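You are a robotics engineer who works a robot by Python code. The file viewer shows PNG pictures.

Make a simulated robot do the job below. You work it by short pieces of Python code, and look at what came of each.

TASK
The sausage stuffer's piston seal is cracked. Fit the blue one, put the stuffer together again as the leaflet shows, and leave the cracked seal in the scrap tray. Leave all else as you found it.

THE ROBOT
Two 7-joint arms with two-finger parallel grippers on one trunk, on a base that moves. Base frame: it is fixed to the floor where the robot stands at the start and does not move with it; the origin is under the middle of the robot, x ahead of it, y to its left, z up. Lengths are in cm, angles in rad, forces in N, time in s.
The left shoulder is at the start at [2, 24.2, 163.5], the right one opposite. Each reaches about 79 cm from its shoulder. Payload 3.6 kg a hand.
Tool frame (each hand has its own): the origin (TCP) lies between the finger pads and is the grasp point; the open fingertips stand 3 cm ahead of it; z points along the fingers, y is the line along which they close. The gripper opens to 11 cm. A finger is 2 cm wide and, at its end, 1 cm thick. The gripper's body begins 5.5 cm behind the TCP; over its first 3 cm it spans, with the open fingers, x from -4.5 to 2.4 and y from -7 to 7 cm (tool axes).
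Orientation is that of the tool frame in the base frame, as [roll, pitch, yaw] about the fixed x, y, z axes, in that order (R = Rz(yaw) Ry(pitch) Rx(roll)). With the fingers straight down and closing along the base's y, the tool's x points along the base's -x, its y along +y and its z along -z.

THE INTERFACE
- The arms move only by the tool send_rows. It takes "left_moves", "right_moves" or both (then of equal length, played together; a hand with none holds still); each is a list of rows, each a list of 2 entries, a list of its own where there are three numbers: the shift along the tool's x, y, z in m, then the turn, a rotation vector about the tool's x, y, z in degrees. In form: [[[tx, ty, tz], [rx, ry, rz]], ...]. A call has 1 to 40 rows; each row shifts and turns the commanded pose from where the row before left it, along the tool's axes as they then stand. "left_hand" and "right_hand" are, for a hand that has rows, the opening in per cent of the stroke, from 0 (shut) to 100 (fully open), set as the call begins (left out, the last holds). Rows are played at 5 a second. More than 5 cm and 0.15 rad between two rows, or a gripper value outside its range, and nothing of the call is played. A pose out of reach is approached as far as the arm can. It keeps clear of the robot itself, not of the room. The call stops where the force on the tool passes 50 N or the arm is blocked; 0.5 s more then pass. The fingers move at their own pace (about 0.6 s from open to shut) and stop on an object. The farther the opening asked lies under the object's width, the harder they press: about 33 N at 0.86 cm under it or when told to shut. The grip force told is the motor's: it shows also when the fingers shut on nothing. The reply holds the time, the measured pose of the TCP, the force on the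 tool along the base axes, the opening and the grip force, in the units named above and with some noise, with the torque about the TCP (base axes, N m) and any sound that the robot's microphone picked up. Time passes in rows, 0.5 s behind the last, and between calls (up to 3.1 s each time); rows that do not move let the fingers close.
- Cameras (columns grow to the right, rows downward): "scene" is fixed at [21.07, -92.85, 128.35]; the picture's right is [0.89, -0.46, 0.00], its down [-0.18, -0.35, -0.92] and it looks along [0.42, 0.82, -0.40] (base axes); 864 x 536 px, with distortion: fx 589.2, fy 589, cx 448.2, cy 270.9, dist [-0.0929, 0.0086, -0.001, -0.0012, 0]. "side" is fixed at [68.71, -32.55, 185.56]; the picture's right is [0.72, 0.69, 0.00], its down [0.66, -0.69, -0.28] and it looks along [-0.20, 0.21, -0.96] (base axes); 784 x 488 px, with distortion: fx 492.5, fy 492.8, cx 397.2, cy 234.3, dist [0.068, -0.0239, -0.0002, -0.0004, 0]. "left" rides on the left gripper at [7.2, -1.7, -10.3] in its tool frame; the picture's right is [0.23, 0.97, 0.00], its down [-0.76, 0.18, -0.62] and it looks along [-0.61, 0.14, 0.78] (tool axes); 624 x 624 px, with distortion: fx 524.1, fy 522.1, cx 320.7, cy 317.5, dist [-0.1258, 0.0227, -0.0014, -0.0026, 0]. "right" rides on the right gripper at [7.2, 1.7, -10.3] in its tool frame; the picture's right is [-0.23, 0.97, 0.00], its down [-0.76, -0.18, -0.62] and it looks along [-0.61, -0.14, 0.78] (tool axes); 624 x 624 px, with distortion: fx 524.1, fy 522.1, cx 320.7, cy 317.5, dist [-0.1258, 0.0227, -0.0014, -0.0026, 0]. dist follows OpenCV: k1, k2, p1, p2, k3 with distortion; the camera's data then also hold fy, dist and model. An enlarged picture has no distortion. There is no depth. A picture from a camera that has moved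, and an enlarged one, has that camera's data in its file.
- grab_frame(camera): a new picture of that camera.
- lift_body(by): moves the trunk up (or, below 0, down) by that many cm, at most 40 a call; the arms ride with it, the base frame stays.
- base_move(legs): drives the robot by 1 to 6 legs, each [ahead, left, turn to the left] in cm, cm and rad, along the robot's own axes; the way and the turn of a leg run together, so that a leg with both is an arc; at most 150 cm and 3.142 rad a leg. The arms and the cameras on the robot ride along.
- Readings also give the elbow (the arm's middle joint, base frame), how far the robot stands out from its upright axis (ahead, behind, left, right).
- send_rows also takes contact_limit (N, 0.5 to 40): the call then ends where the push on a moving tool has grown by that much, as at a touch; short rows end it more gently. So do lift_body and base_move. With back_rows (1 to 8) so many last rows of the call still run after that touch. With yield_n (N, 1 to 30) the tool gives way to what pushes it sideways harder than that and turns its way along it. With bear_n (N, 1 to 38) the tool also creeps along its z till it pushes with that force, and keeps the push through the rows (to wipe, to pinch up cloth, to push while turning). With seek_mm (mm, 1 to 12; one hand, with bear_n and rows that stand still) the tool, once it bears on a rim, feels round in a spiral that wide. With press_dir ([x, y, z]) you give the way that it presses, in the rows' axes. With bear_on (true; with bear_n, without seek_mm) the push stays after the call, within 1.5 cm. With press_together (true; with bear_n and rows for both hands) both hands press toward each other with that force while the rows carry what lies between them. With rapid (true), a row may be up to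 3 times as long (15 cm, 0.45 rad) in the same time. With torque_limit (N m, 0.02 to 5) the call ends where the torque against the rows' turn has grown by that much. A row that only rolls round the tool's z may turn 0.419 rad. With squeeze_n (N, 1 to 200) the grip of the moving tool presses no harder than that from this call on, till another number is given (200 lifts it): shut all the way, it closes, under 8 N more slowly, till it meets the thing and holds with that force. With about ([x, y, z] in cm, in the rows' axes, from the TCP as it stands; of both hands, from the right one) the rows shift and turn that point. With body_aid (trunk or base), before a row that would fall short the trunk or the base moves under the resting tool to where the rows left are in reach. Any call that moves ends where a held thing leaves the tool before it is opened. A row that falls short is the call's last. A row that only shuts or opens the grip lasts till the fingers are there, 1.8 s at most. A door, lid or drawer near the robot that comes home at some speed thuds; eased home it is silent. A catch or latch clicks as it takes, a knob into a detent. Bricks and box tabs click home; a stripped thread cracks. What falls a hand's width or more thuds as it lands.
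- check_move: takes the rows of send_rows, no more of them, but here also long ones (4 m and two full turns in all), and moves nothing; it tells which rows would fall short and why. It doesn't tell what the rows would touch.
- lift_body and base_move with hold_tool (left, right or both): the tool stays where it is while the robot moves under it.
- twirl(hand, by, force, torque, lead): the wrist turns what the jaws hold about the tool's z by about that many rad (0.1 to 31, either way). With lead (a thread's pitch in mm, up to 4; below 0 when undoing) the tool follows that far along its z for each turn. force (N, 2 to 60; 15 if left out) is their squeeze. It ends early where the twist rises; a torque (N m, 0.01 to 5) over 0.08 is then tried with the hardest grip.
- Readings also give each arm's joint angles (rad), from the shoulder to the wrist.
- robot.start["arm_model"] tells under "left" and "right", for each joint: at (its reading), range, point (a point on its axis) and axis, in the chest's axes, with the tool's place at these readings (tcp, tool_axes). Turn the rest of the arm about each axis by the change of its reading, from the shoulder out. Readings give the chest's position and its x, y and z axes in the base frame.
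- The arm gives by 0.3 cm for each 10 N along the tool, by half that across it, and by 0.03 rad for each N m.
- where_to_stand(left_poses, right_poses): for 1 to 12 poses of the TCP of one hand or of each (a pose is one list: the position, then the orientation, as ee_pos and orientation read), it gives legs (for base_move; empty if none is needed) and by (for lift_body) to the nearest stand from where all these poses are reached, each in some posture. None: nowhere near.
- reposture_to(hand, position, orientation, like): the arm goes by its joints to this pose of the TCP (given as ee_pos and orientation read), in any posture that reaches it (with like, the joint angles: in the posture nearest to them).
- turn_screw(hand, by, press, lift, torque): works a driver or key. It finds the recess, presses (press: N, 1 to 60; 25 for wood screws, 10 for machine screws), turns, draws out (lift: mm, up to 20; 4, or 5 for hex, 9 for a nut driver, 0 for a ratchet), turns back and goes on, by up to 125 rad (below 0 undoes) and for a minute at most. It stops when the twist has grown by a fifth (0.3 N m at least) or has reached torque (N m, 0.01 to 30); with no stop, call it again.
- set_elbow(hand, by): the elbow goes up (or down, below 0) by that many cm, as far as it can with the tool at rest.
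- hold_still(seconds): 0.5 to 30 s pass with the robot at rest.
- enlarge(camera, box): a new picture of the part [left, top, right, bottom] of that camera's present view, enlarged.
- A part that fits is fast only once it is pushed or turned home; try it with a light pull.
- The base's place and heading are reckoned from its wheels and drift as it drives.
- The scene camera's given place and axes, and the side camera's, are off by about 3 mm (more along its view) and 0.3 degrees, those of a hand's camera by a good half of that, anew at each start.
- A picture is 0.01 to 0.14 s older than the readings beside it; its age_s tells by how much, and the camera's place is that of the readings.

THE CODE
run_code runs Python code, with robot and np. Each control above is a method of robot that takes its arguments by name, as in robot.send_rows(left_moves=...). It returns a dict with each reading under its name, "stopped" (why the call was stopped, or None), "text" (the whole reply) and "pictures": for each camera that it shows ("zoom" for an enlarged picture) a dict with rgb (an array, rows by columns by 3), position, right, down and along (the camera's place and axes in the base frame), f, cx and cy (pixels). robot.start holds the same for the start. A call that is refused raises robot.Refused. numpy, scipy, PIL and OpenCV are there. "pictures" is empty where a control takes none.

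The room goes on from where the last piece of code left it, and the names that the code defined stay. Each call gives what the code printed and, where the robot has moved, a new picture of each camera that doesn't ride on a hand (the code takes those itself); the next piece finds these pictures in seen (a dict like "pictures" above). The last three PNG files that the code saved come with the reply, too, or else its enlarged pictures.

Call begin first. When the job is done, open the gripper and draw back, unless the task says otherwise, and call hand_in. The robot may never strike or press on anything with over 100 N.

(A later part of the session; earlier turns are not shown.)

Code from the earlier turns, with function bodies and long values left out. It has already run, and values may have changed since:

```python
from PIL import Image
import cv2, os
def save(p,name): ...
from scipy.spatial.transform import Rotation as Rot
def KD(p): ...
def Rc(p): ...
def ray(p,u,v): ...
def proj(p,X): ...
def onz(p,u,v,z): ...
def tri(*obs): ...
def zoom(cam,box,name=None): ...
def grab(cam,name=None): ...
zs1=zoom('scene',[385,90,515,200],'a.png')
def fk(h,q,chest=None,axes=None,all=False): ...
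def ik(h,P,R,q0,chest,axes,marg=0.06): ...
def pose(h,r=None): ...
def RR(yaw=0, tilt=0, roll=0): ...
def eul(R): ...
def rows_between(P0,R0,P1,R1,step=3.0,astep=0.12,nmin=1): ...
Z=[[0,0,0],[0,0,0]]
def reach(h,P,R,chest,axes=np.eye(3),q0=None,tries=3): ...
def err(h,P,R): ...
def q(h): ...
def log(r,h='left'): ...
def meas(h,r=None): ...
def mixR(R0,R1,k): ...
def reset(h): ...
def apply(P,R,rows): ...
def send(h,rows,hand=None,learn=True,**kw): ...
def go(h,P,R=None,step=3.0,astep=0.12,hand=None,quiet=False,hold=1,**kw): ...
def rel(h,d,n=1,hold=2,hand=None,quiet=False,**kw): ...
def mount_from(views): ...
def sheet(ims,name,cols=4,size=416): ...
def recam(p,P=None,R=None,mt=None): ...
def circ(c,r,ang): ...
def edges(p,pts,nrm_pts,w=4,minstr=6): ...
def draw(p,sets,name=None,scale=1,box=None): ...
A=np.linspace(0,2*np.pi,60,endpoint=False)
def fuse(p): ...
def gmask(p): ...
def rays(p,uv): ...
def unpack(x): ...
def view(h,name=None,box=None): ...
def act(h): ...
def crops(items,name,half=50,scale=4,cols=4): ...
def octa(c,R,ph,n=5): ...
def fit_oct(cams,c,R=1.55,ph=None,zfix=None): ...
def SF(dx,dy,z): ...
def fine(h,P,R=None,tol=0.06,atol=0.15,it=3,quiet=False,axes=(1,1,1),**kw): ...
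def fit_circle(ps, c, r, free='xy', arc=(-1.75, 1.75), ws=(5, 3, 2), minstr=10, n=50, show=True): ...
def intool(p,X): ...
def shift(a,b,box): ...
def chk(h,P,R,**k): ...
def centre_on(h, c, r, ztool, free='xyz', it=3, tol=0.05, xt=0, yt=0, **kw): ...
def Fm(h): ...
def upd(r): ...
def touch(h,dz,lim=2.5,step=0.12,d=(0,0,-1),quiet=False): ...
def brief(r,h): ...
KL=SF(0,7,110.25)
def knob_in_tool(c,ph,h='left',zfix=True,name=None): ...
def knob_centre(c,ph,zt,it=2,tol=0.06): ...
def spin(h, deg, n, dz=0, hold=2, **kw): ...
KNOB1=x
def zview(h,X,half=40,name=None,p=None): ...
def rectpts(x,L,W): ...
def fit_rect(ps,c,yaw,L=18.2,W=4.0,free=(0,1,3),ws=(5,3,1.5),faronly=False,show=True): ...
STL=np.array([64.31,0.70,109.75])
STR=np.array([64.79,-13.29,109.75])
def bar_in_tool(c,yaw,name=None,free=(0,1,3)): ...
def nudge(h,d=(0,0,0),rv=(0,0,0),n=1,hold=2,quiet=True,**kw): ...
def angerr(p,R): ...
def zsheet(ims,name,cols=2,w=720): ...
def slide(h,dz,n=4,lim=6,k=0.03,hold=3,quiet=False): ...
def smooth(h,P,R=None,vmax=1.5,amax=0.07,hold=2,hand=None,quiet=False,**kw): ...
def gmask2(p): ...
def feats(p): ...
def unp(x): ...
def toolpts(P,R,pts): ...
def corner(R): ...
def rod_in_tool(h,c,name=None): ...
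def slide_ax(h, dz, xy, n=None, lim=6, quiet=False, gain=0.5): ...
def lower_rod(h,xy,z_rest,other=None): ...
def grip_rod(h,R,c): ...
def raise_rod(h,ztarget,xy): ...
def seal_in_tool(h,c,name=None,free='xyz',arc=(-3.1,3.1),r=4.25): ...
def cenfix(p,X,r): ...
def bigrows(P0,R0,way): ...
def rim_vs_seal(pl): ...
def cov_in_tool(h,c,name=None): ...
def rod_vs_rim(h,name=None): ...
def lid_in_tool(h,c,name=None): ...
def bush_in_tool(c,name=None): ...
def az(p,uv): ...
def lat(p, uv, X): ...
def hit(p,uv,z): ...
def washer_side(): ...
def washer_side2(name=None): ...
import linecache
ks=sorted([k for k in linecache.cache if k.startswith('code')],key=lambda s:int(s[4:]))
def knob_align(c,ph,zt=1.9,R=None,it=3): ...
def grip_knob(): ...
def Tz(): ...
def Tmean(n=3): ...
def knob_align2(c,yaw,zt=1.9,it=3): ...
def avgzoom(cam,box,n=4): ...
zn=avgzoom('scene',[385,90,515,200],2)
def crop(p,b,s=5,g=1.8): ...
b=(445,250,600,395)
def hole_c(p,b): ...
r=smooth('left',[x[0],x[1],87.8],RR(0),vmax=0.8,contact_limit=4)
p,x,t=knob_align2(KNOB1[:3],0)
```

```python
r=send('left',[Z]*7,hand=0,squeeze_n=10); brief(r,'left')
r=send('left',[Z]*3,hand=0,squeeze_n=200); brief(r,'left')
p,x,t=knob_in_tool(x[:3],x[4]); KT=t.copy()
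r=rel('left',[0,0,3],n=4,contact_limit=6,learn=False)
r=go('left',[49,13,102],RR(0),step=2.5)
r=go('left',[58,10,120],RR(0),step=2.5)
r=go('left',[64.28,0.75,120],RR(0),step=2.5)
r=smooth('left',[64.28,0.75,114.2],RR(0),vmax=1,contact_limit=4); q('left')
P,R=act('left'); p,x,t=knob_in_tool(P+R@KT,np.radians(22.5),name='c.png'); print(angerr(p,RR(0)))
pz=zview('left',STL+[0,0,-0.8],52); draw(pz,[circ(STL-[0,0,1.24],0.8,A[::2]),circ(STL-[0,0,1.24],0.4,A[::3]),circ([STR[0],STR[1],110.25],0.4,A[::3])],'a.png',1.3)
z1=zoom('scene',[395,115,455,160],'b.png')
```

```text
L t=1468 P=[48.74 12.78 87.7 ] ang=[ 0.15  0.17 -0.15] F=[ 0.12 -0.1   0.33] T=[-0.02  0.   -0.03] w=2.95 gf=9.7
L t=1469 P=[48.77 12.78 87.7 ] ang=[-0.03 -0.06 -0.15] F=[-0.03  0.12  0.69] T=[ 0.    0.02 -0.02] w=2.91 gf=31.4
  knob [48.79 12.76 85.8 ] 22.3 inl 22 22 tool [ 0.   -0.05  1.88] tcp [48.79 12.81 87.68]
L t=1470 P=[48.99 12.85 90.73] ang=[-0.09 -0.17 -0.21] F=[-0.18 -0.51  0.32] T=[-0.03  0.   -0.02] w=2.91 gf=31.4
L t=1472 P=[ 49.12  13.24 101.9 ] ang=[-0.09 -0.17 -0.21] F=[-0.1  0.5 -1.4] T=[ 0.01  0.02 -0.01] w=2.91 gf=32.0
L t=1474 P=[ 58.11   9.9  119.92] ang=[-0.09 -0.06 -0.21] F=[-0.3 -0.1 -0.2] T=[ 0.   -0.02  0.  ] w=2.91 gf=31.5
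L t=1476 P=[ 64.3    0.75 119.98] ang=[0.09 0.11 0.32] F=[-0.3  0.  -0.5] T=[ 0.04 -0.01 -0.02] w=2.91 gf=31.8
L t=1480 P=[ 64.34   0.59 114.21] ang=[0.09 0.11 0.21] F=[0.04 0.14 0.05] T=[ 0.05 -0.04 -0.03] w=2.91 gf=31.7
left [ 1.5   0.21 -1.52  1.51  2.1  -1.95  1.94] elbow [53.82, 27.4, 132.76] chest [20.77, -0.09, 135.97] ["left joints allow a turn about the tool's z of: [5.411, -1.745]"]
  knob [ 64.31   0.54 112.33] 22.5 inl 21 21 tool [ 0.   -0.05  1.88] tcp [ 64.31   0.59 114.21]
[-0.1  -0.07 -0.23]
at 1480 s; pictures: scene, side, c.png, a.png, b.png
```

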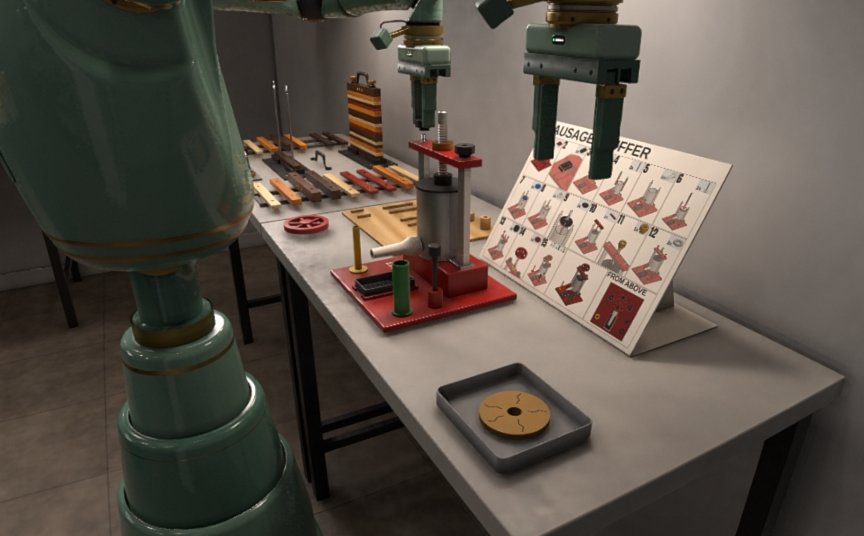

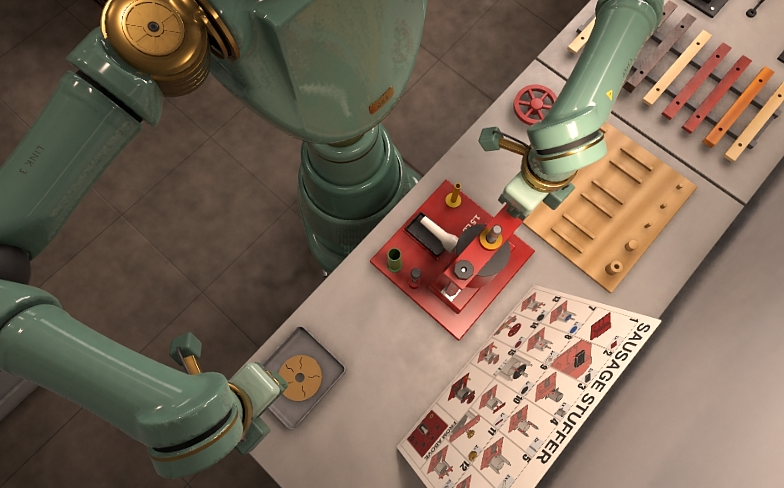

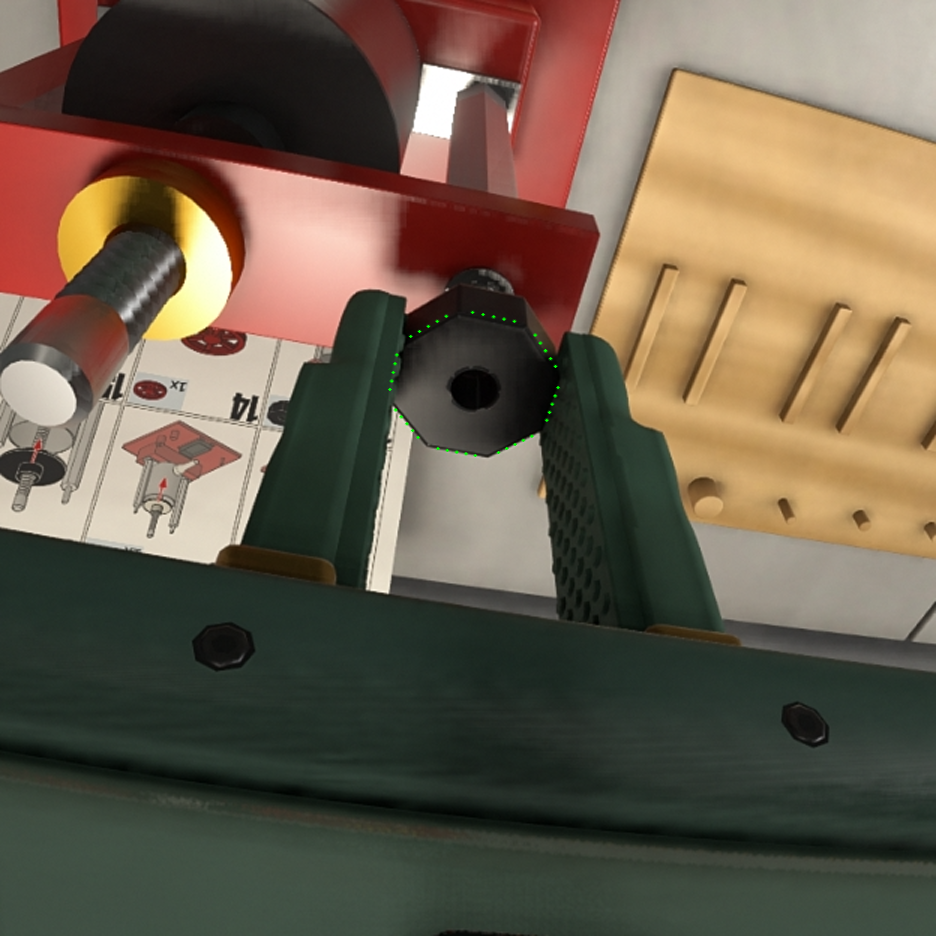

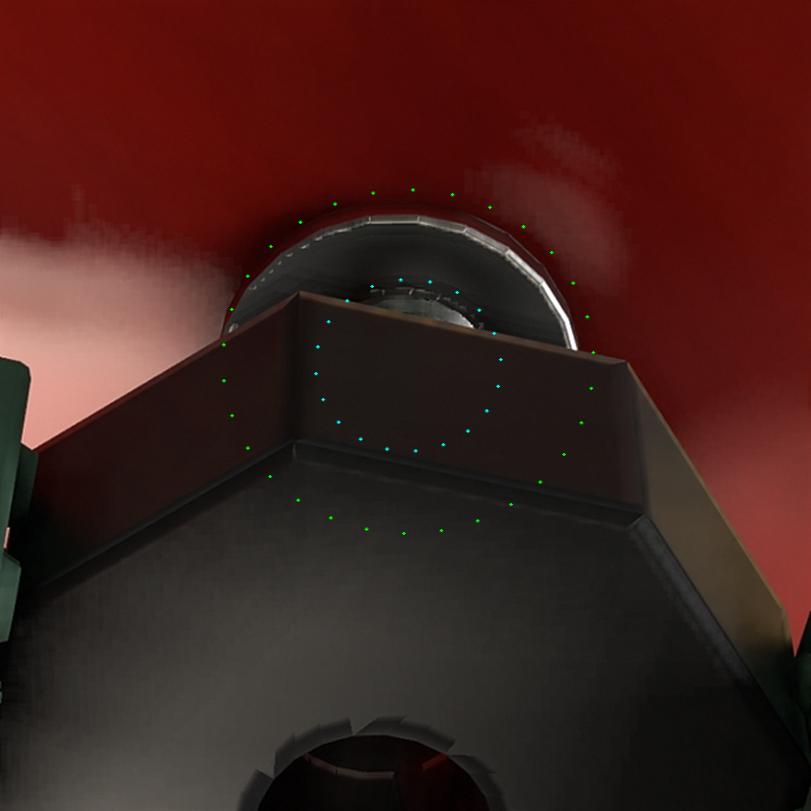

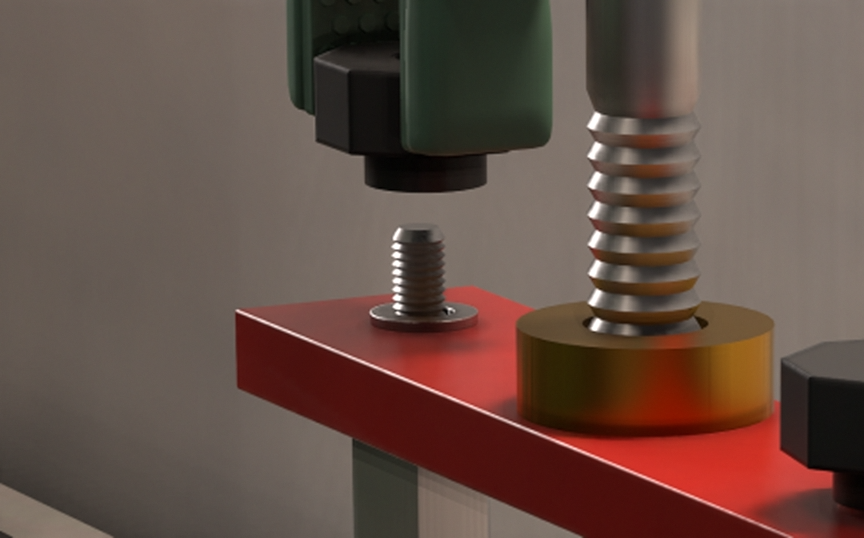

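```python
r=rel('left',[-0.04,0.13,-0.5],n=4,hold=3,contact_limit=3,learn=False)
P,R=act('left'); print(P,P+R@KT)
pz=zview('left',STL+[0,0,-0.8],52); draw(pz,[circ(STL-[0,0,1.24],0.8,A[::2]),circ(STL-[0,0,1.24],0.4,A[::3])],'a.png',1.3)
z1=zoom('scene',[395,115,455,160],'b.png')
```

```text
L t=1482 P=[ 64.24   0.66 113.75] ang=[0.09 0.11 0.32] F=[-0.09 -0.1  -0.43] T=[0.03 0.01 0.04] w=2.91 gf=31.4
[ 64.22   0.72 113.67] [ 64.22   0.67 111.79]
at 1482 s; pictures: scene, side, a.png, b.png
```

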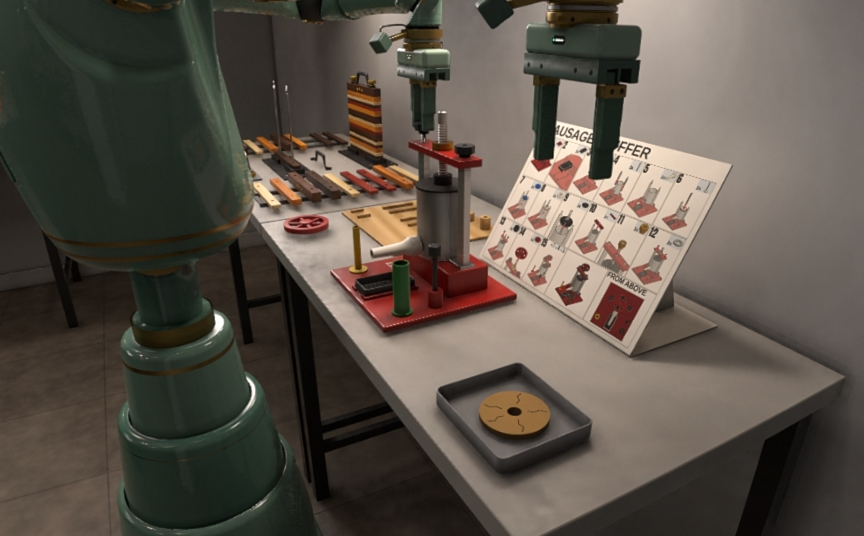

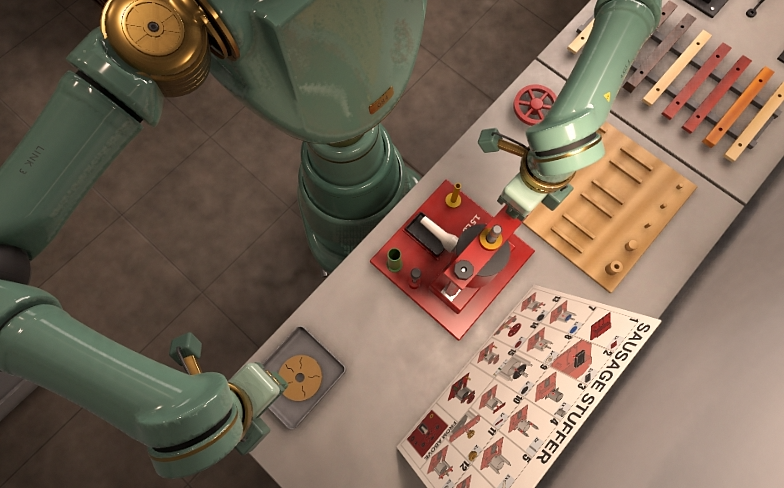

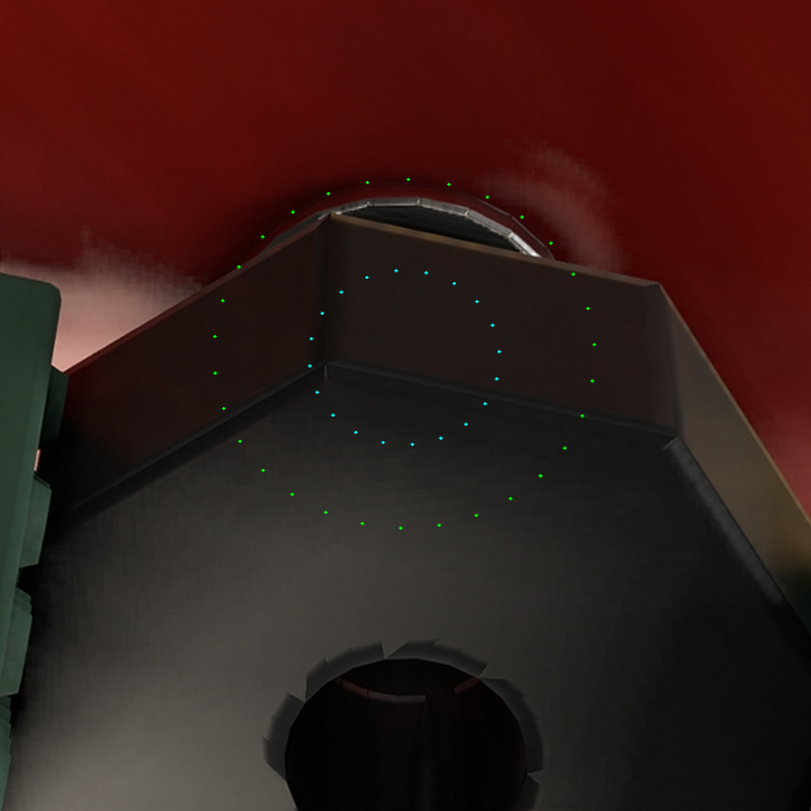

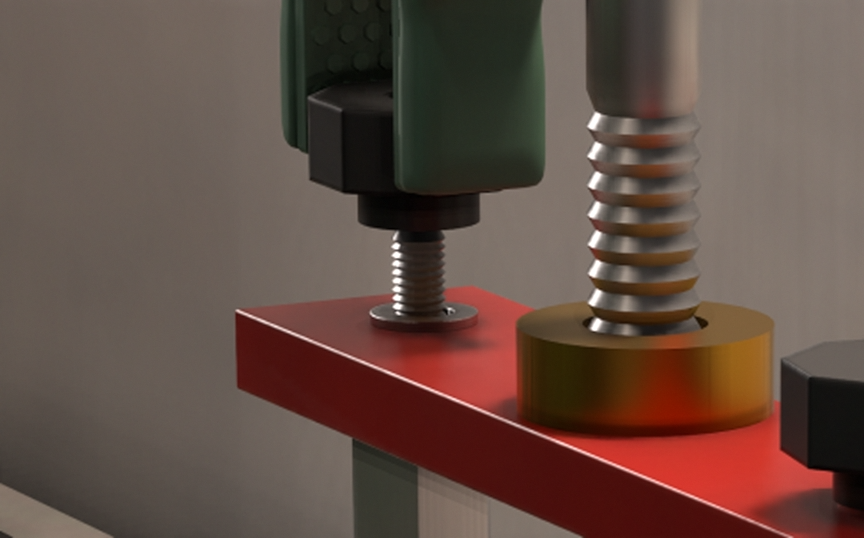

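```python
ok=touch('left',1.4,lim=3,step=0.08); P,R=act('left'); print(P,'knob top',(P+R@KT)[2])
z1=zoom('scene',[395,115,455,160],'b.png')
```

```text
L t=1483 P=[ 64.3    0.76 113.58] ang=[0.09 0.11 0.32] F=[0.4 0.4 1.9] T=[ 0.01 -0.04 -0.01] w=2.91 gf=32.3 STOP stopped in row 3 (left hand): the force on the tool changed by as much as w
touch L t=1483 P=[ 64.3    0.76 113.58] ang=[0.09 0.11 0.32] F=[-0.88  0.18  1.26] T=[ 0.03 -0.02  0.02] w=2.91 gf=31.7
[ 64.28   0.85 113.55] knob top 111.66920211004218
at 1483 s; pictures: scene, side, b.png
```

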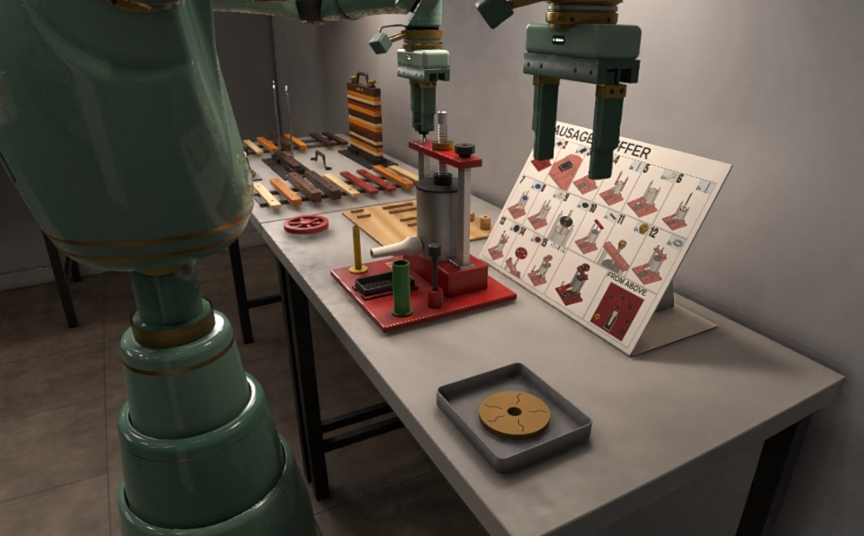

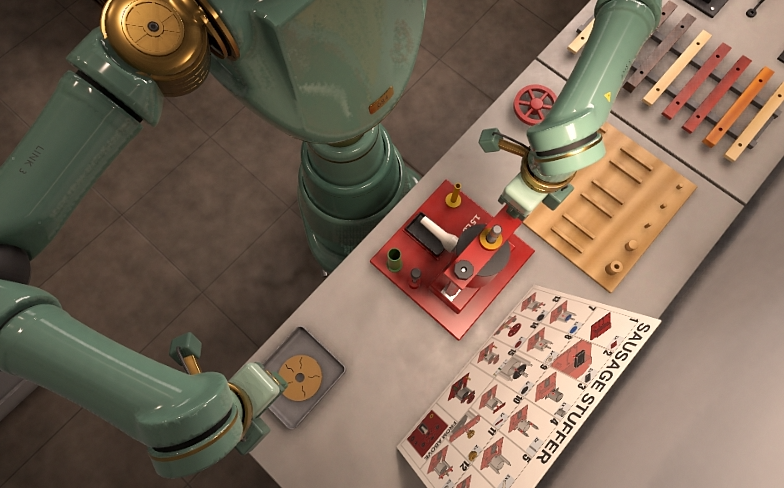

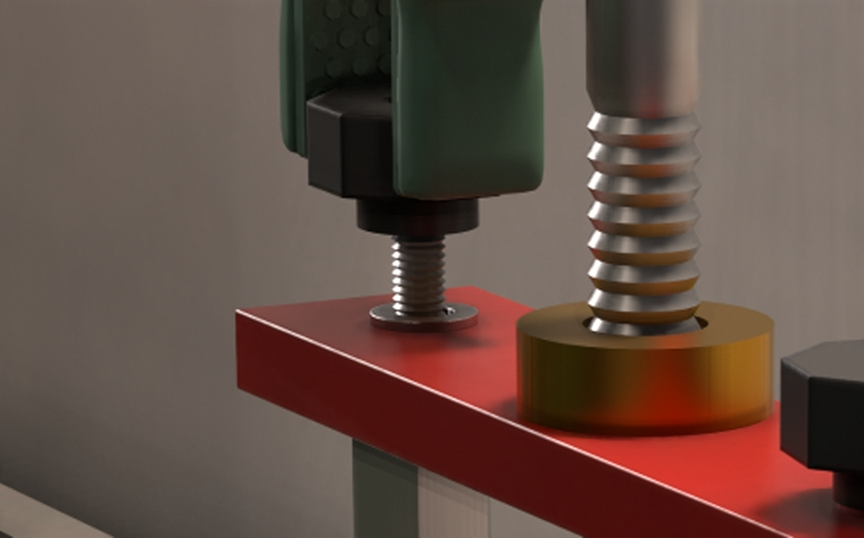

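```python
r=rel('left',[-0.05,-0.11,0.15],n=2,hold=3,learn=False); P,R=act('left'); print(P+R@KT)
z1=zoom('scene',[395,115,455,160],'a.png')
ok=touch('left',1.4,lim=3,step=0.08); P,R=act('left'); print(P,'knob',(P+R@KT))
z1=zoom('scene',[395,115,455,160],'b.png')
```

```text
L t=1484 P=[ 64.2    0.68 113.76] ang=[0.09 0.11 0.21] F=[-0.14  0.18  0.02] T=[0.02 0.02 0.  ] w=2.91 gf=32.3
[ 64.19   0.7  111.85]
L t=1487 P=[ 64.21   0.81 112.95] ang=[ 0.21 -0.11  0.38] F=[ 1.4  0.4 -0.3] T=[-0.02 -0.05 -0.01] w=2.91 gf=31.6 STOP stopped in row 12 (left hand): the force on the tool changed by as much as 
touch L t=1488 P=[ 64.21   0.81 112.92] ang=[-0.09 -0.11  0.26] F=[1.99 0.26 0.44] T=[ 0.02 -0.05  0.02] w=2.91 gf=32.0
[ 64.16   0.77 112.94] knob [ 64.16   0.71 111.06]
at 1488 s; pictures: scene, side, a.png, b.png
```

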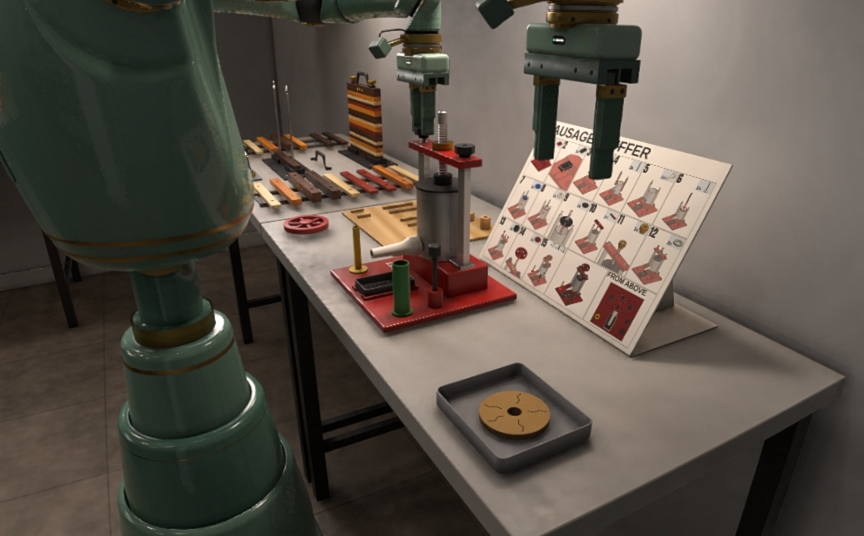

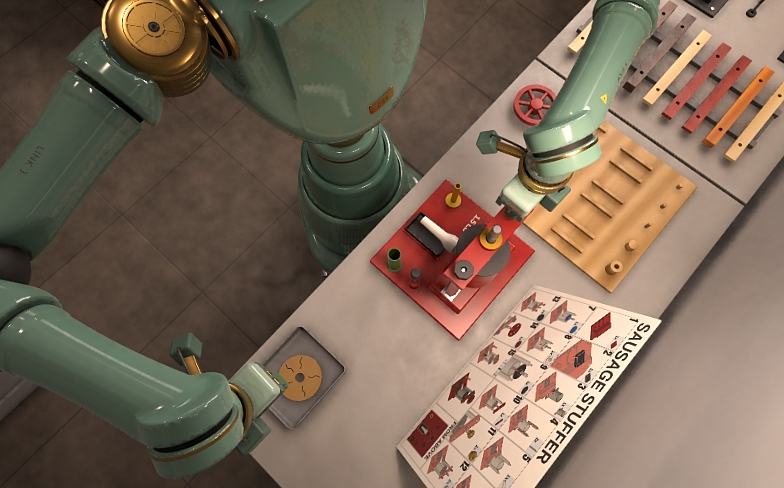

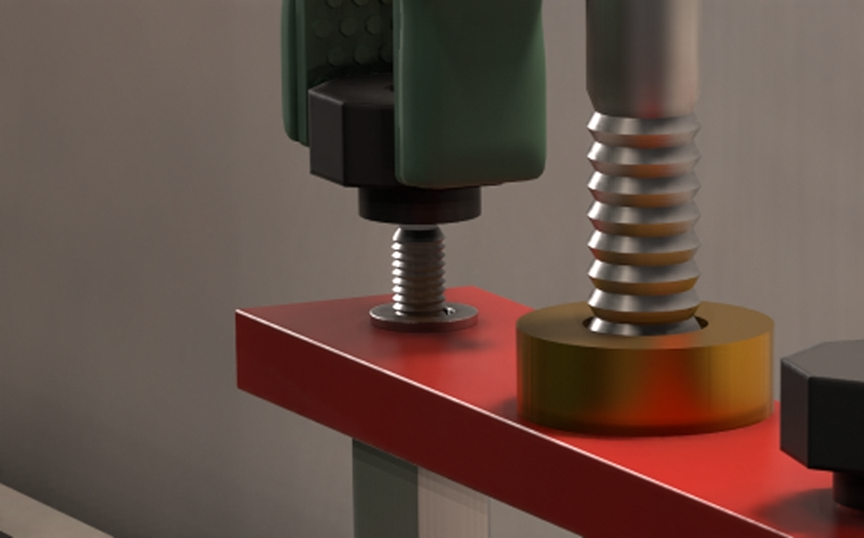

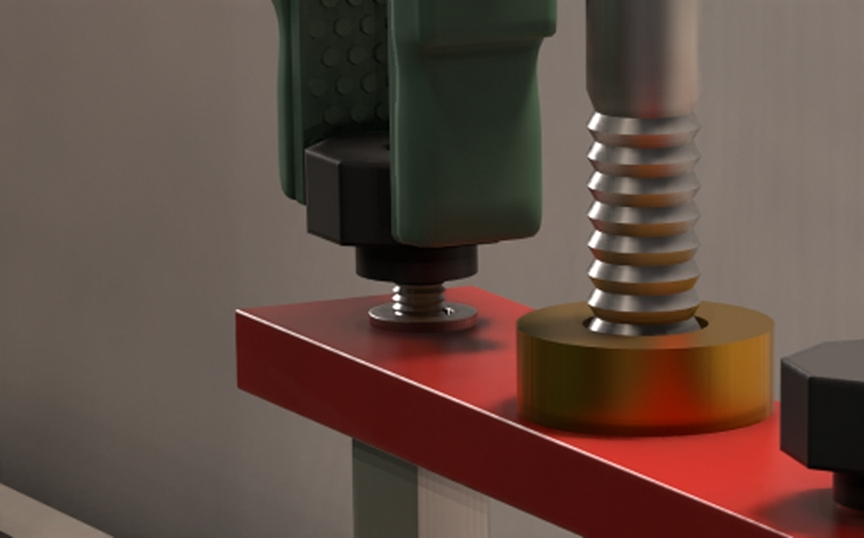

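```python
r=rel('left',[0.06,0,0],hold=3,learn=False)
ok=touch('left',0.5,lim=3,step=0.06); P,R=act('left'); print(P,'knob',(P+R@KT))
z0=zoom('scene',[395,115,455,160],'a.png')
if ok and (P+R@KT)[2]<111.1:
    r=upd(robot.twirl(hand='left',by=6.28,force=15,lead=1.25)); reset('left'); brief(r,'left'); q('left')
z1=zoom('scene',[395,115,455,160],'b.png')
```

```text
L t=1489 P=[ 64.26   0.79 112.97] ang=[-0.21  0.    0.21] F=[ 0.28 -0.1  -0.29] T=[ 0.01  0.02 -0.03] w=2.91 gf=31.5
L t=1490 P=[ 64.22   0.73 112.8 ] ang=[-0.09  0.    0.21] F=[-0.9  1.   1. ] T=[0.03 0.03 0.  ] w=2.91 gf=31.5 STOP stopped in row 5 (left hand): the force on the tool changed by as much as w
touch L t=1491 P=[ 64.22   0.73 112.8 ] ang=[-0.09  0.    0.21] F=[-0.85  1.06  1.74] T=[0.05 0.04 0.  ] w=2.91 gf=31.9
[ 64.23   0.7  112.83] knob [ 64.23   0.65 110.95]
L t=1508 P=[ 64.24   0.84 112.65] ang=[   0.09    0.06 -179.77] F=[-0.15 -0.44 -0.51] T=[-0.02 -0.03 -0.03] w=4.51 gf=0.0
    fingers rolled: 6.283 | strokes: 3
left [ 1.35  0.2  -1.36  1.51  2.03 -2.11 -1.15] elbow [53.28, 27.38, 128.48] chest [20.78, -0.1, 135.93] []
at 1508 s; pictures: scene, side, a.png, b.png
```

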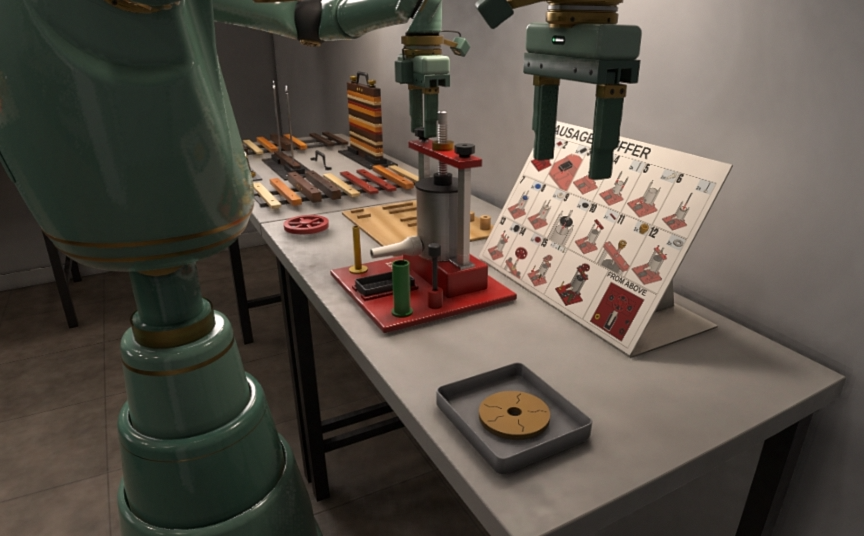

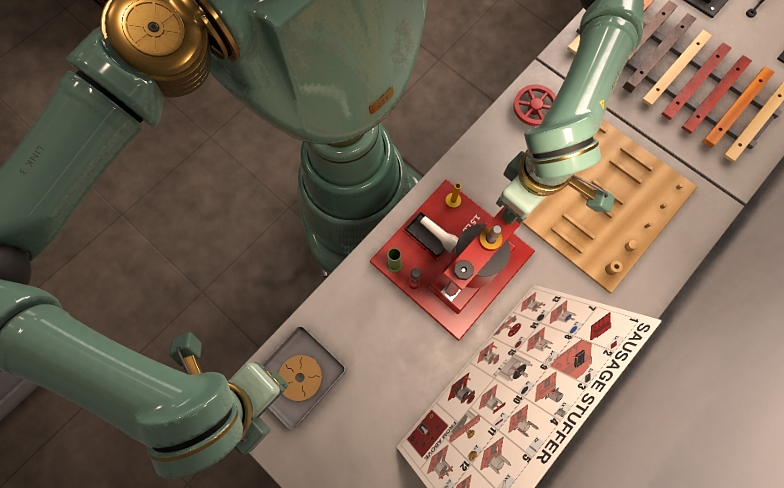

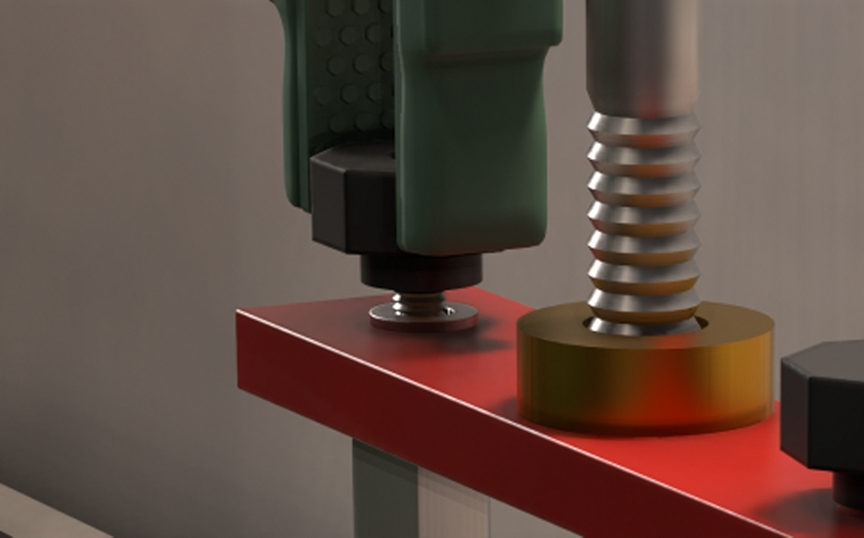

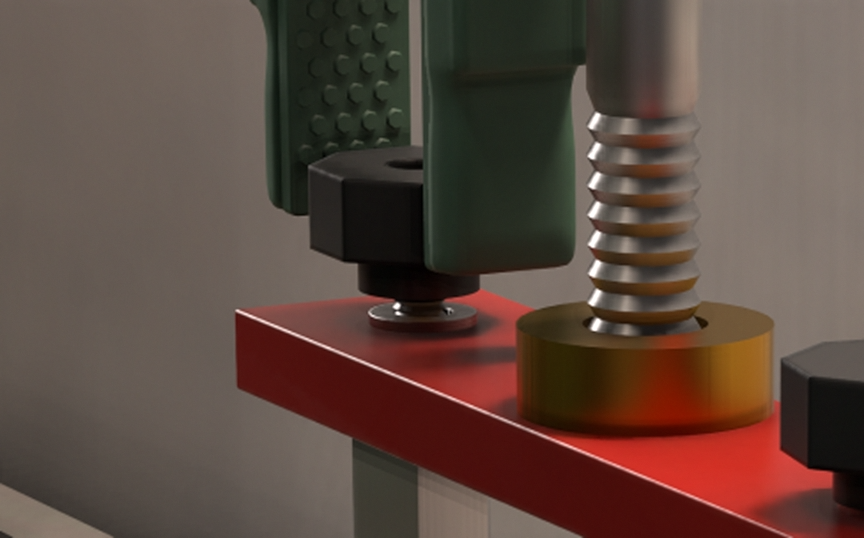

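```python
p,x,t=knob_in_tool(np.r_[KL[:2],110.72],np.radians(22.5))
e=p['est'][1]@(t-[0,0,1.92]); print(e); assert np.linalg.norm(e)<0.5
if np.linalg.norm(e[:2])>0.08: nudge('left',e*0.6,n=1,hold=2)
p,x,t=knob_in_tool(np.r_[KL[:2],110.72],np.radians(22.5))
r=upd(robot.twirl(hand='left',by=15.7,force=15,lead=1.25)); reset('left'); brief(r,'left'); q('left')
z1=zoom('scene',[395,115,455,160],'b.png')
r=go('left',[64.25,0.72,112.4],RR(-90),astep=0.14,quiet=True)
r=go('left',[64.25,0.72,112.3],RR(0),astep=0.14); q('left')
p,x,t=knob_align2(np.r_[KL[:2],110.4],0)
```

```text
knob [ 64.36   0.82 110.72] 22.7 inl 22 22 tool [ 0.07 -0.04  1.92] tcp [ 64.28   0.78 112.64]
[0.07 0.04 0.  ]
  knob [ 64.3    0.65 110.72] 23.3 inl 12 12 tool [-0.07  0.16  1.91] tcp [ 64.36   0.81 112.63]
L t=1567 P=[ 64.25   0.68 112.47] ang=[   0.26   -0.69 -179.94] F=[ 0.38 -0.06 -0.34] T=[0.02 0.01 0.01] w=4.53 gf=0.1
    fingers rolled: 15.708 | strokes: 7
left [ 1.48  0.21 -1.53  1.5   2.07 -1.91 -1.24] elbow [53.63, 27.68, 131.88] chest [20.77, -0.09, 135.93] []
L t=1573 P=[ 64.23   0.66 112.18] ang=[0.44 0.17 0.21] F=[ 0.1 -0.5 -0.2] T=[-0.02 -0.03  0.  ] w=4.53 gf=0.1
left [ 1.84  0.13 -2.03  1.5   2.25 -1.39  1.67] elbow [53.22, 25.29, 141.83] chest [20.77, -0.11, 135.93] ["left joints allow a turn about the tool's z of: [5.061, -1.745]"]
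  knob [ 64.21   0.61 110.4 ] 22.7 inl 22 22 tool [ 0.02 -0.04  1.83] tcp [ 64.24   0.64 112.23]
   ang [-0.41 -0.14  0.02]
at 1573 s; pictures: scene, side, b.png
```

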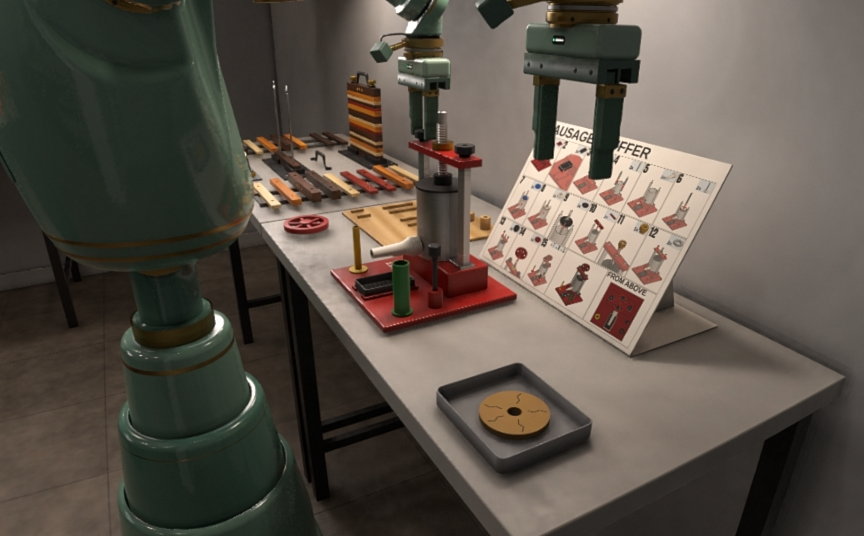

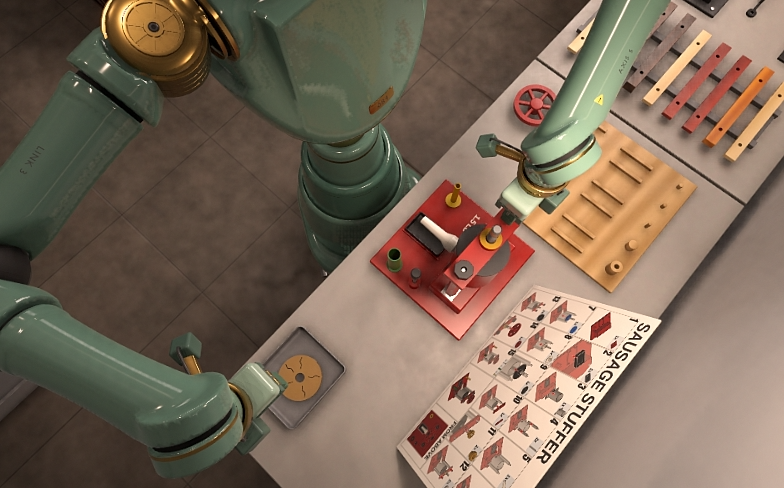

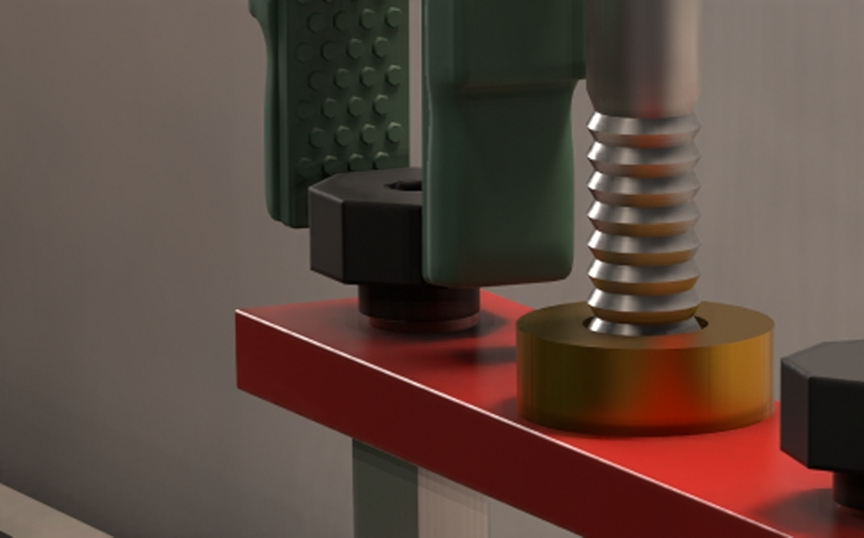

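```python
def yaw_now(): 
    R=pose('left')[1]; return np.degrees(Rot.from_matrix(R@RR().T).as_euler('xyz')[2])
grip_knob(); y0=yaw_now()
for i in range(4):
    r=spin('left',-33.75,8,dz=-0.012,hold=1,torque_limit=0.16)
    if r['stopped'] or abs(Tz())>0.14: break
y1=yaw_now(); TOT=1260+(y0-y1); print('total',TOT)
r=send('left',[Z]*4,hand=42); reset('left')
yaw0=y1+45*np.floor((-y1+5)/45)
r=go('left',[64.25,0.68,112.2],RR(yaw0),astep=0.14)
p,x,t=knob_align2(np.r_[KL[:2],110.33],yaw0)
grip_knob(); y0=yaw_now()
for i in range(24):
    r=spin('left',-6,3,dz=-0.002,hold=0,torque_limit=0.35); T1=Tz(); print('    total',round(TOT+y0-yaw_now()),'Tz',T1)
    if r['stopped'] or abs(T1)>0.24: break
z1=zoom('scene',[395,115,455,160],'b.png')
```

```text
L t=1577 P=[ 64.25   0.69 112.15] ang=[-0.03  0.06 -0.03] F=[ 1.   -0.12  1.57] T=[-0.02 -0.02  0.02] w=2.87 gf=32.1
L t=1579 P=[ 64.26   0.7  112.14] ang=[ -0.03   0.06 -33.78] F=[1.9 0.5 1.3] T=[-0.01  0.02  0.04] w=2.87 gf=31.7
L t=1581 P=[ 64.29   0.74 112.15] ang=[ -0.03   0.   -67.53] F=[-0.9 -1.8  1.4] T=[-0.01 -0.01 -0.04] w=2.87 gf=32.0
L t=1582 P=[ 64.29   0.73 112.14] ang=[  -0.03   -0.   -101.22] F=[ 1.3 -0.2  0.6] T=[ 0.   -0.02  0.06] w=2.87 gf=31.4
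L t=1584 P=[ 64.31   0.72 112.13] ang=[  -0.03    0.06 -135.14] F=[1.5 1.8 0.8] T=[-0.05  0.03  0.02] w=2.87 gf=32.4
total 1395.1034480918481
L t=1589 P=[ 64.34   0.92 112.12] ang=[0.32 0.29 0.09] F=[ 0.2 -0.3 -0.5] T=[-0.02  0.04  0.02] w=4.59 gf=0.1
  knob [ 64.33   0.73 110.33] 22.5 inl 22 22 tool [-0.01 -0.17  1.78] tcp [ 64.32   0.89 112.11]
   ang [-0.25 -0.24 -0.12]
  knob [ 64.38   0.75 110.33] 22.5 inl 22 22 tool [-0.07  0.05  1.98] tcp [ 64.33   0.69 112.31]
   ang [-0.23 -0.3   0.12]
  knob [ 64.2    0.68 110.33] 22.3 inl 22 22 tool [0.16 0.03 1.92] tcp [ 64.36   0.65 112.25]
   ang [ 0.02  0.11 -0.06]
  knob [ 64.26   0.68 110.33] 22.3 inl 22 22 tool [-0.    0.04  1.9 ] tcp [ 64.26   0.64 112.23]
   ang [-0.02  0.1  -0.14]
L t=1596 P=[ 64.27   0.69 112.2 ] ang=[ 0.15 -0.06 -0.09] F=[0.4  2.49 0.  ] T=[-0.01 -0.04  0.  ] w=2.89 gf=32.0
L t=1597 P=[ 64.27   0.69 112.2 ] ang=[ 0.21 -0.11 -6.05] F=[ 1.4  3.  -0.9] T=[ 0.03 -0.04  0.07] w=2.89 gf=31.8
    total 1401 Tz 0.07
L t=1598 P=[ 64.27   0.69 112.2 ] ang=[  0.21  -0.06 -11.78] F=[ 2.6  2.9 -0.2] T=[-0.01 -0.02  0.05] w=2.89 gf=31.7
    total 1407 Tz 0.05
L t=1599 P=[ 64.27   0.69 112.2 ] ang=[  0.15  -0.11 -17.62] F=[1.8 1.8 0.3] T=[0.01 0.01 0.08] w=2.89 gf=31.8
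    total 1413 Tz 0.08
L t=1599 P=[ 64.26   0.7  112.19] ang=[  0.26  -0.17 -23.81] F=[1.7 0.6 0.4] T=[0.03 0.02 0.09] w=2.89 gf=31.8
    total 1419 Tz 0.09
L t=1600 P=[ 64.26   0.7  112.19] ang=[  0.21  -0.17 -29.71] F=[2.5 2.  1. ] T=[-0.02 -0.02  0.1 ] w=2.89 gf=32.1
    total 1425 Tz 0.1
L t=1601 P=[ 64.26   0.69 112.19] ang=[  0.26  -0.11 -36.02] F=[5.  1.5 0.1] T=[-0.01 -0.01  0.13] w=2.89 gf=31.5
    total 1431 Tz 0.13
L t=1602 P=[ 64.26   0.7  112.19] ang=[  0.15  -0.11 -41.8 ] F=[2.8 2.2 0.1] T=[-0.05  0.04  0.11] w=2.89 gf=31.7
    total 1437 Tz 0.11
L t=1603 P=[ 64.26   0.7  112.19] ang=[  0.15   0.   -47.47] F=[ 4.3  1.3 -0.6] T=[-0.01 -0.03  0.14] w=2.89 gf=31.7
    total 1442 Tz 0.14
L t=1604 P=[ 64.26   0.7  112.19] ang=[  0.26  -0.11 -53.66] F=[ 3.1  1.3 -1. ] T=[-0.01  0.    0.15] w=2.89 gf=31.9
    total 1449 Tz 0.15
L t=1604 P=[ 64.26   0.7  112.19] ang=[  0.15  -0.11 -59.74] F=[ 1.6 -0.2 -0.7] T=[-0.01  0.    0.18] w=2.89 gf=31.9
    total 1455 Tz 0.18
L t=1606 P=[ 64.26   0.7  112.19] ang=[  0.21  -0.11 -65.81] F=[1.4 1.3 1. ] T=[-0.02 -0.02  0.19] w=2.89 gf=31.7
    total 1461 Tz 0.19
L t=1606 P=[ 64.26   0.7  112.19] ang=[  0.26  -0.11 -71.71] F=[1.7 1.7 0.2] T=[-0.02 -0.01  0.23] w=2.89 gf=31.5
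    total 1467 Tz 0.23
L t=1607 P=[ 64.25   0.7  112.18] ang=[  0.26  -0.11 -77.38] F=[5.2 3.  0.5] T=[0.01 0.   0.18] w=2.89 gf=31.6
    total 1472 Tz 0.18
L t=1608 P=[ 64.26   0.7  112.18] ang=[  0.32   0.   -83.46] F=[3.  4.5 0.5] T=[-0.04  0.03  0.25] w=2.89 gf=31.6
    total 1478 Tz 0.25
at 1608 s; pictures: scene, side, b.png
```

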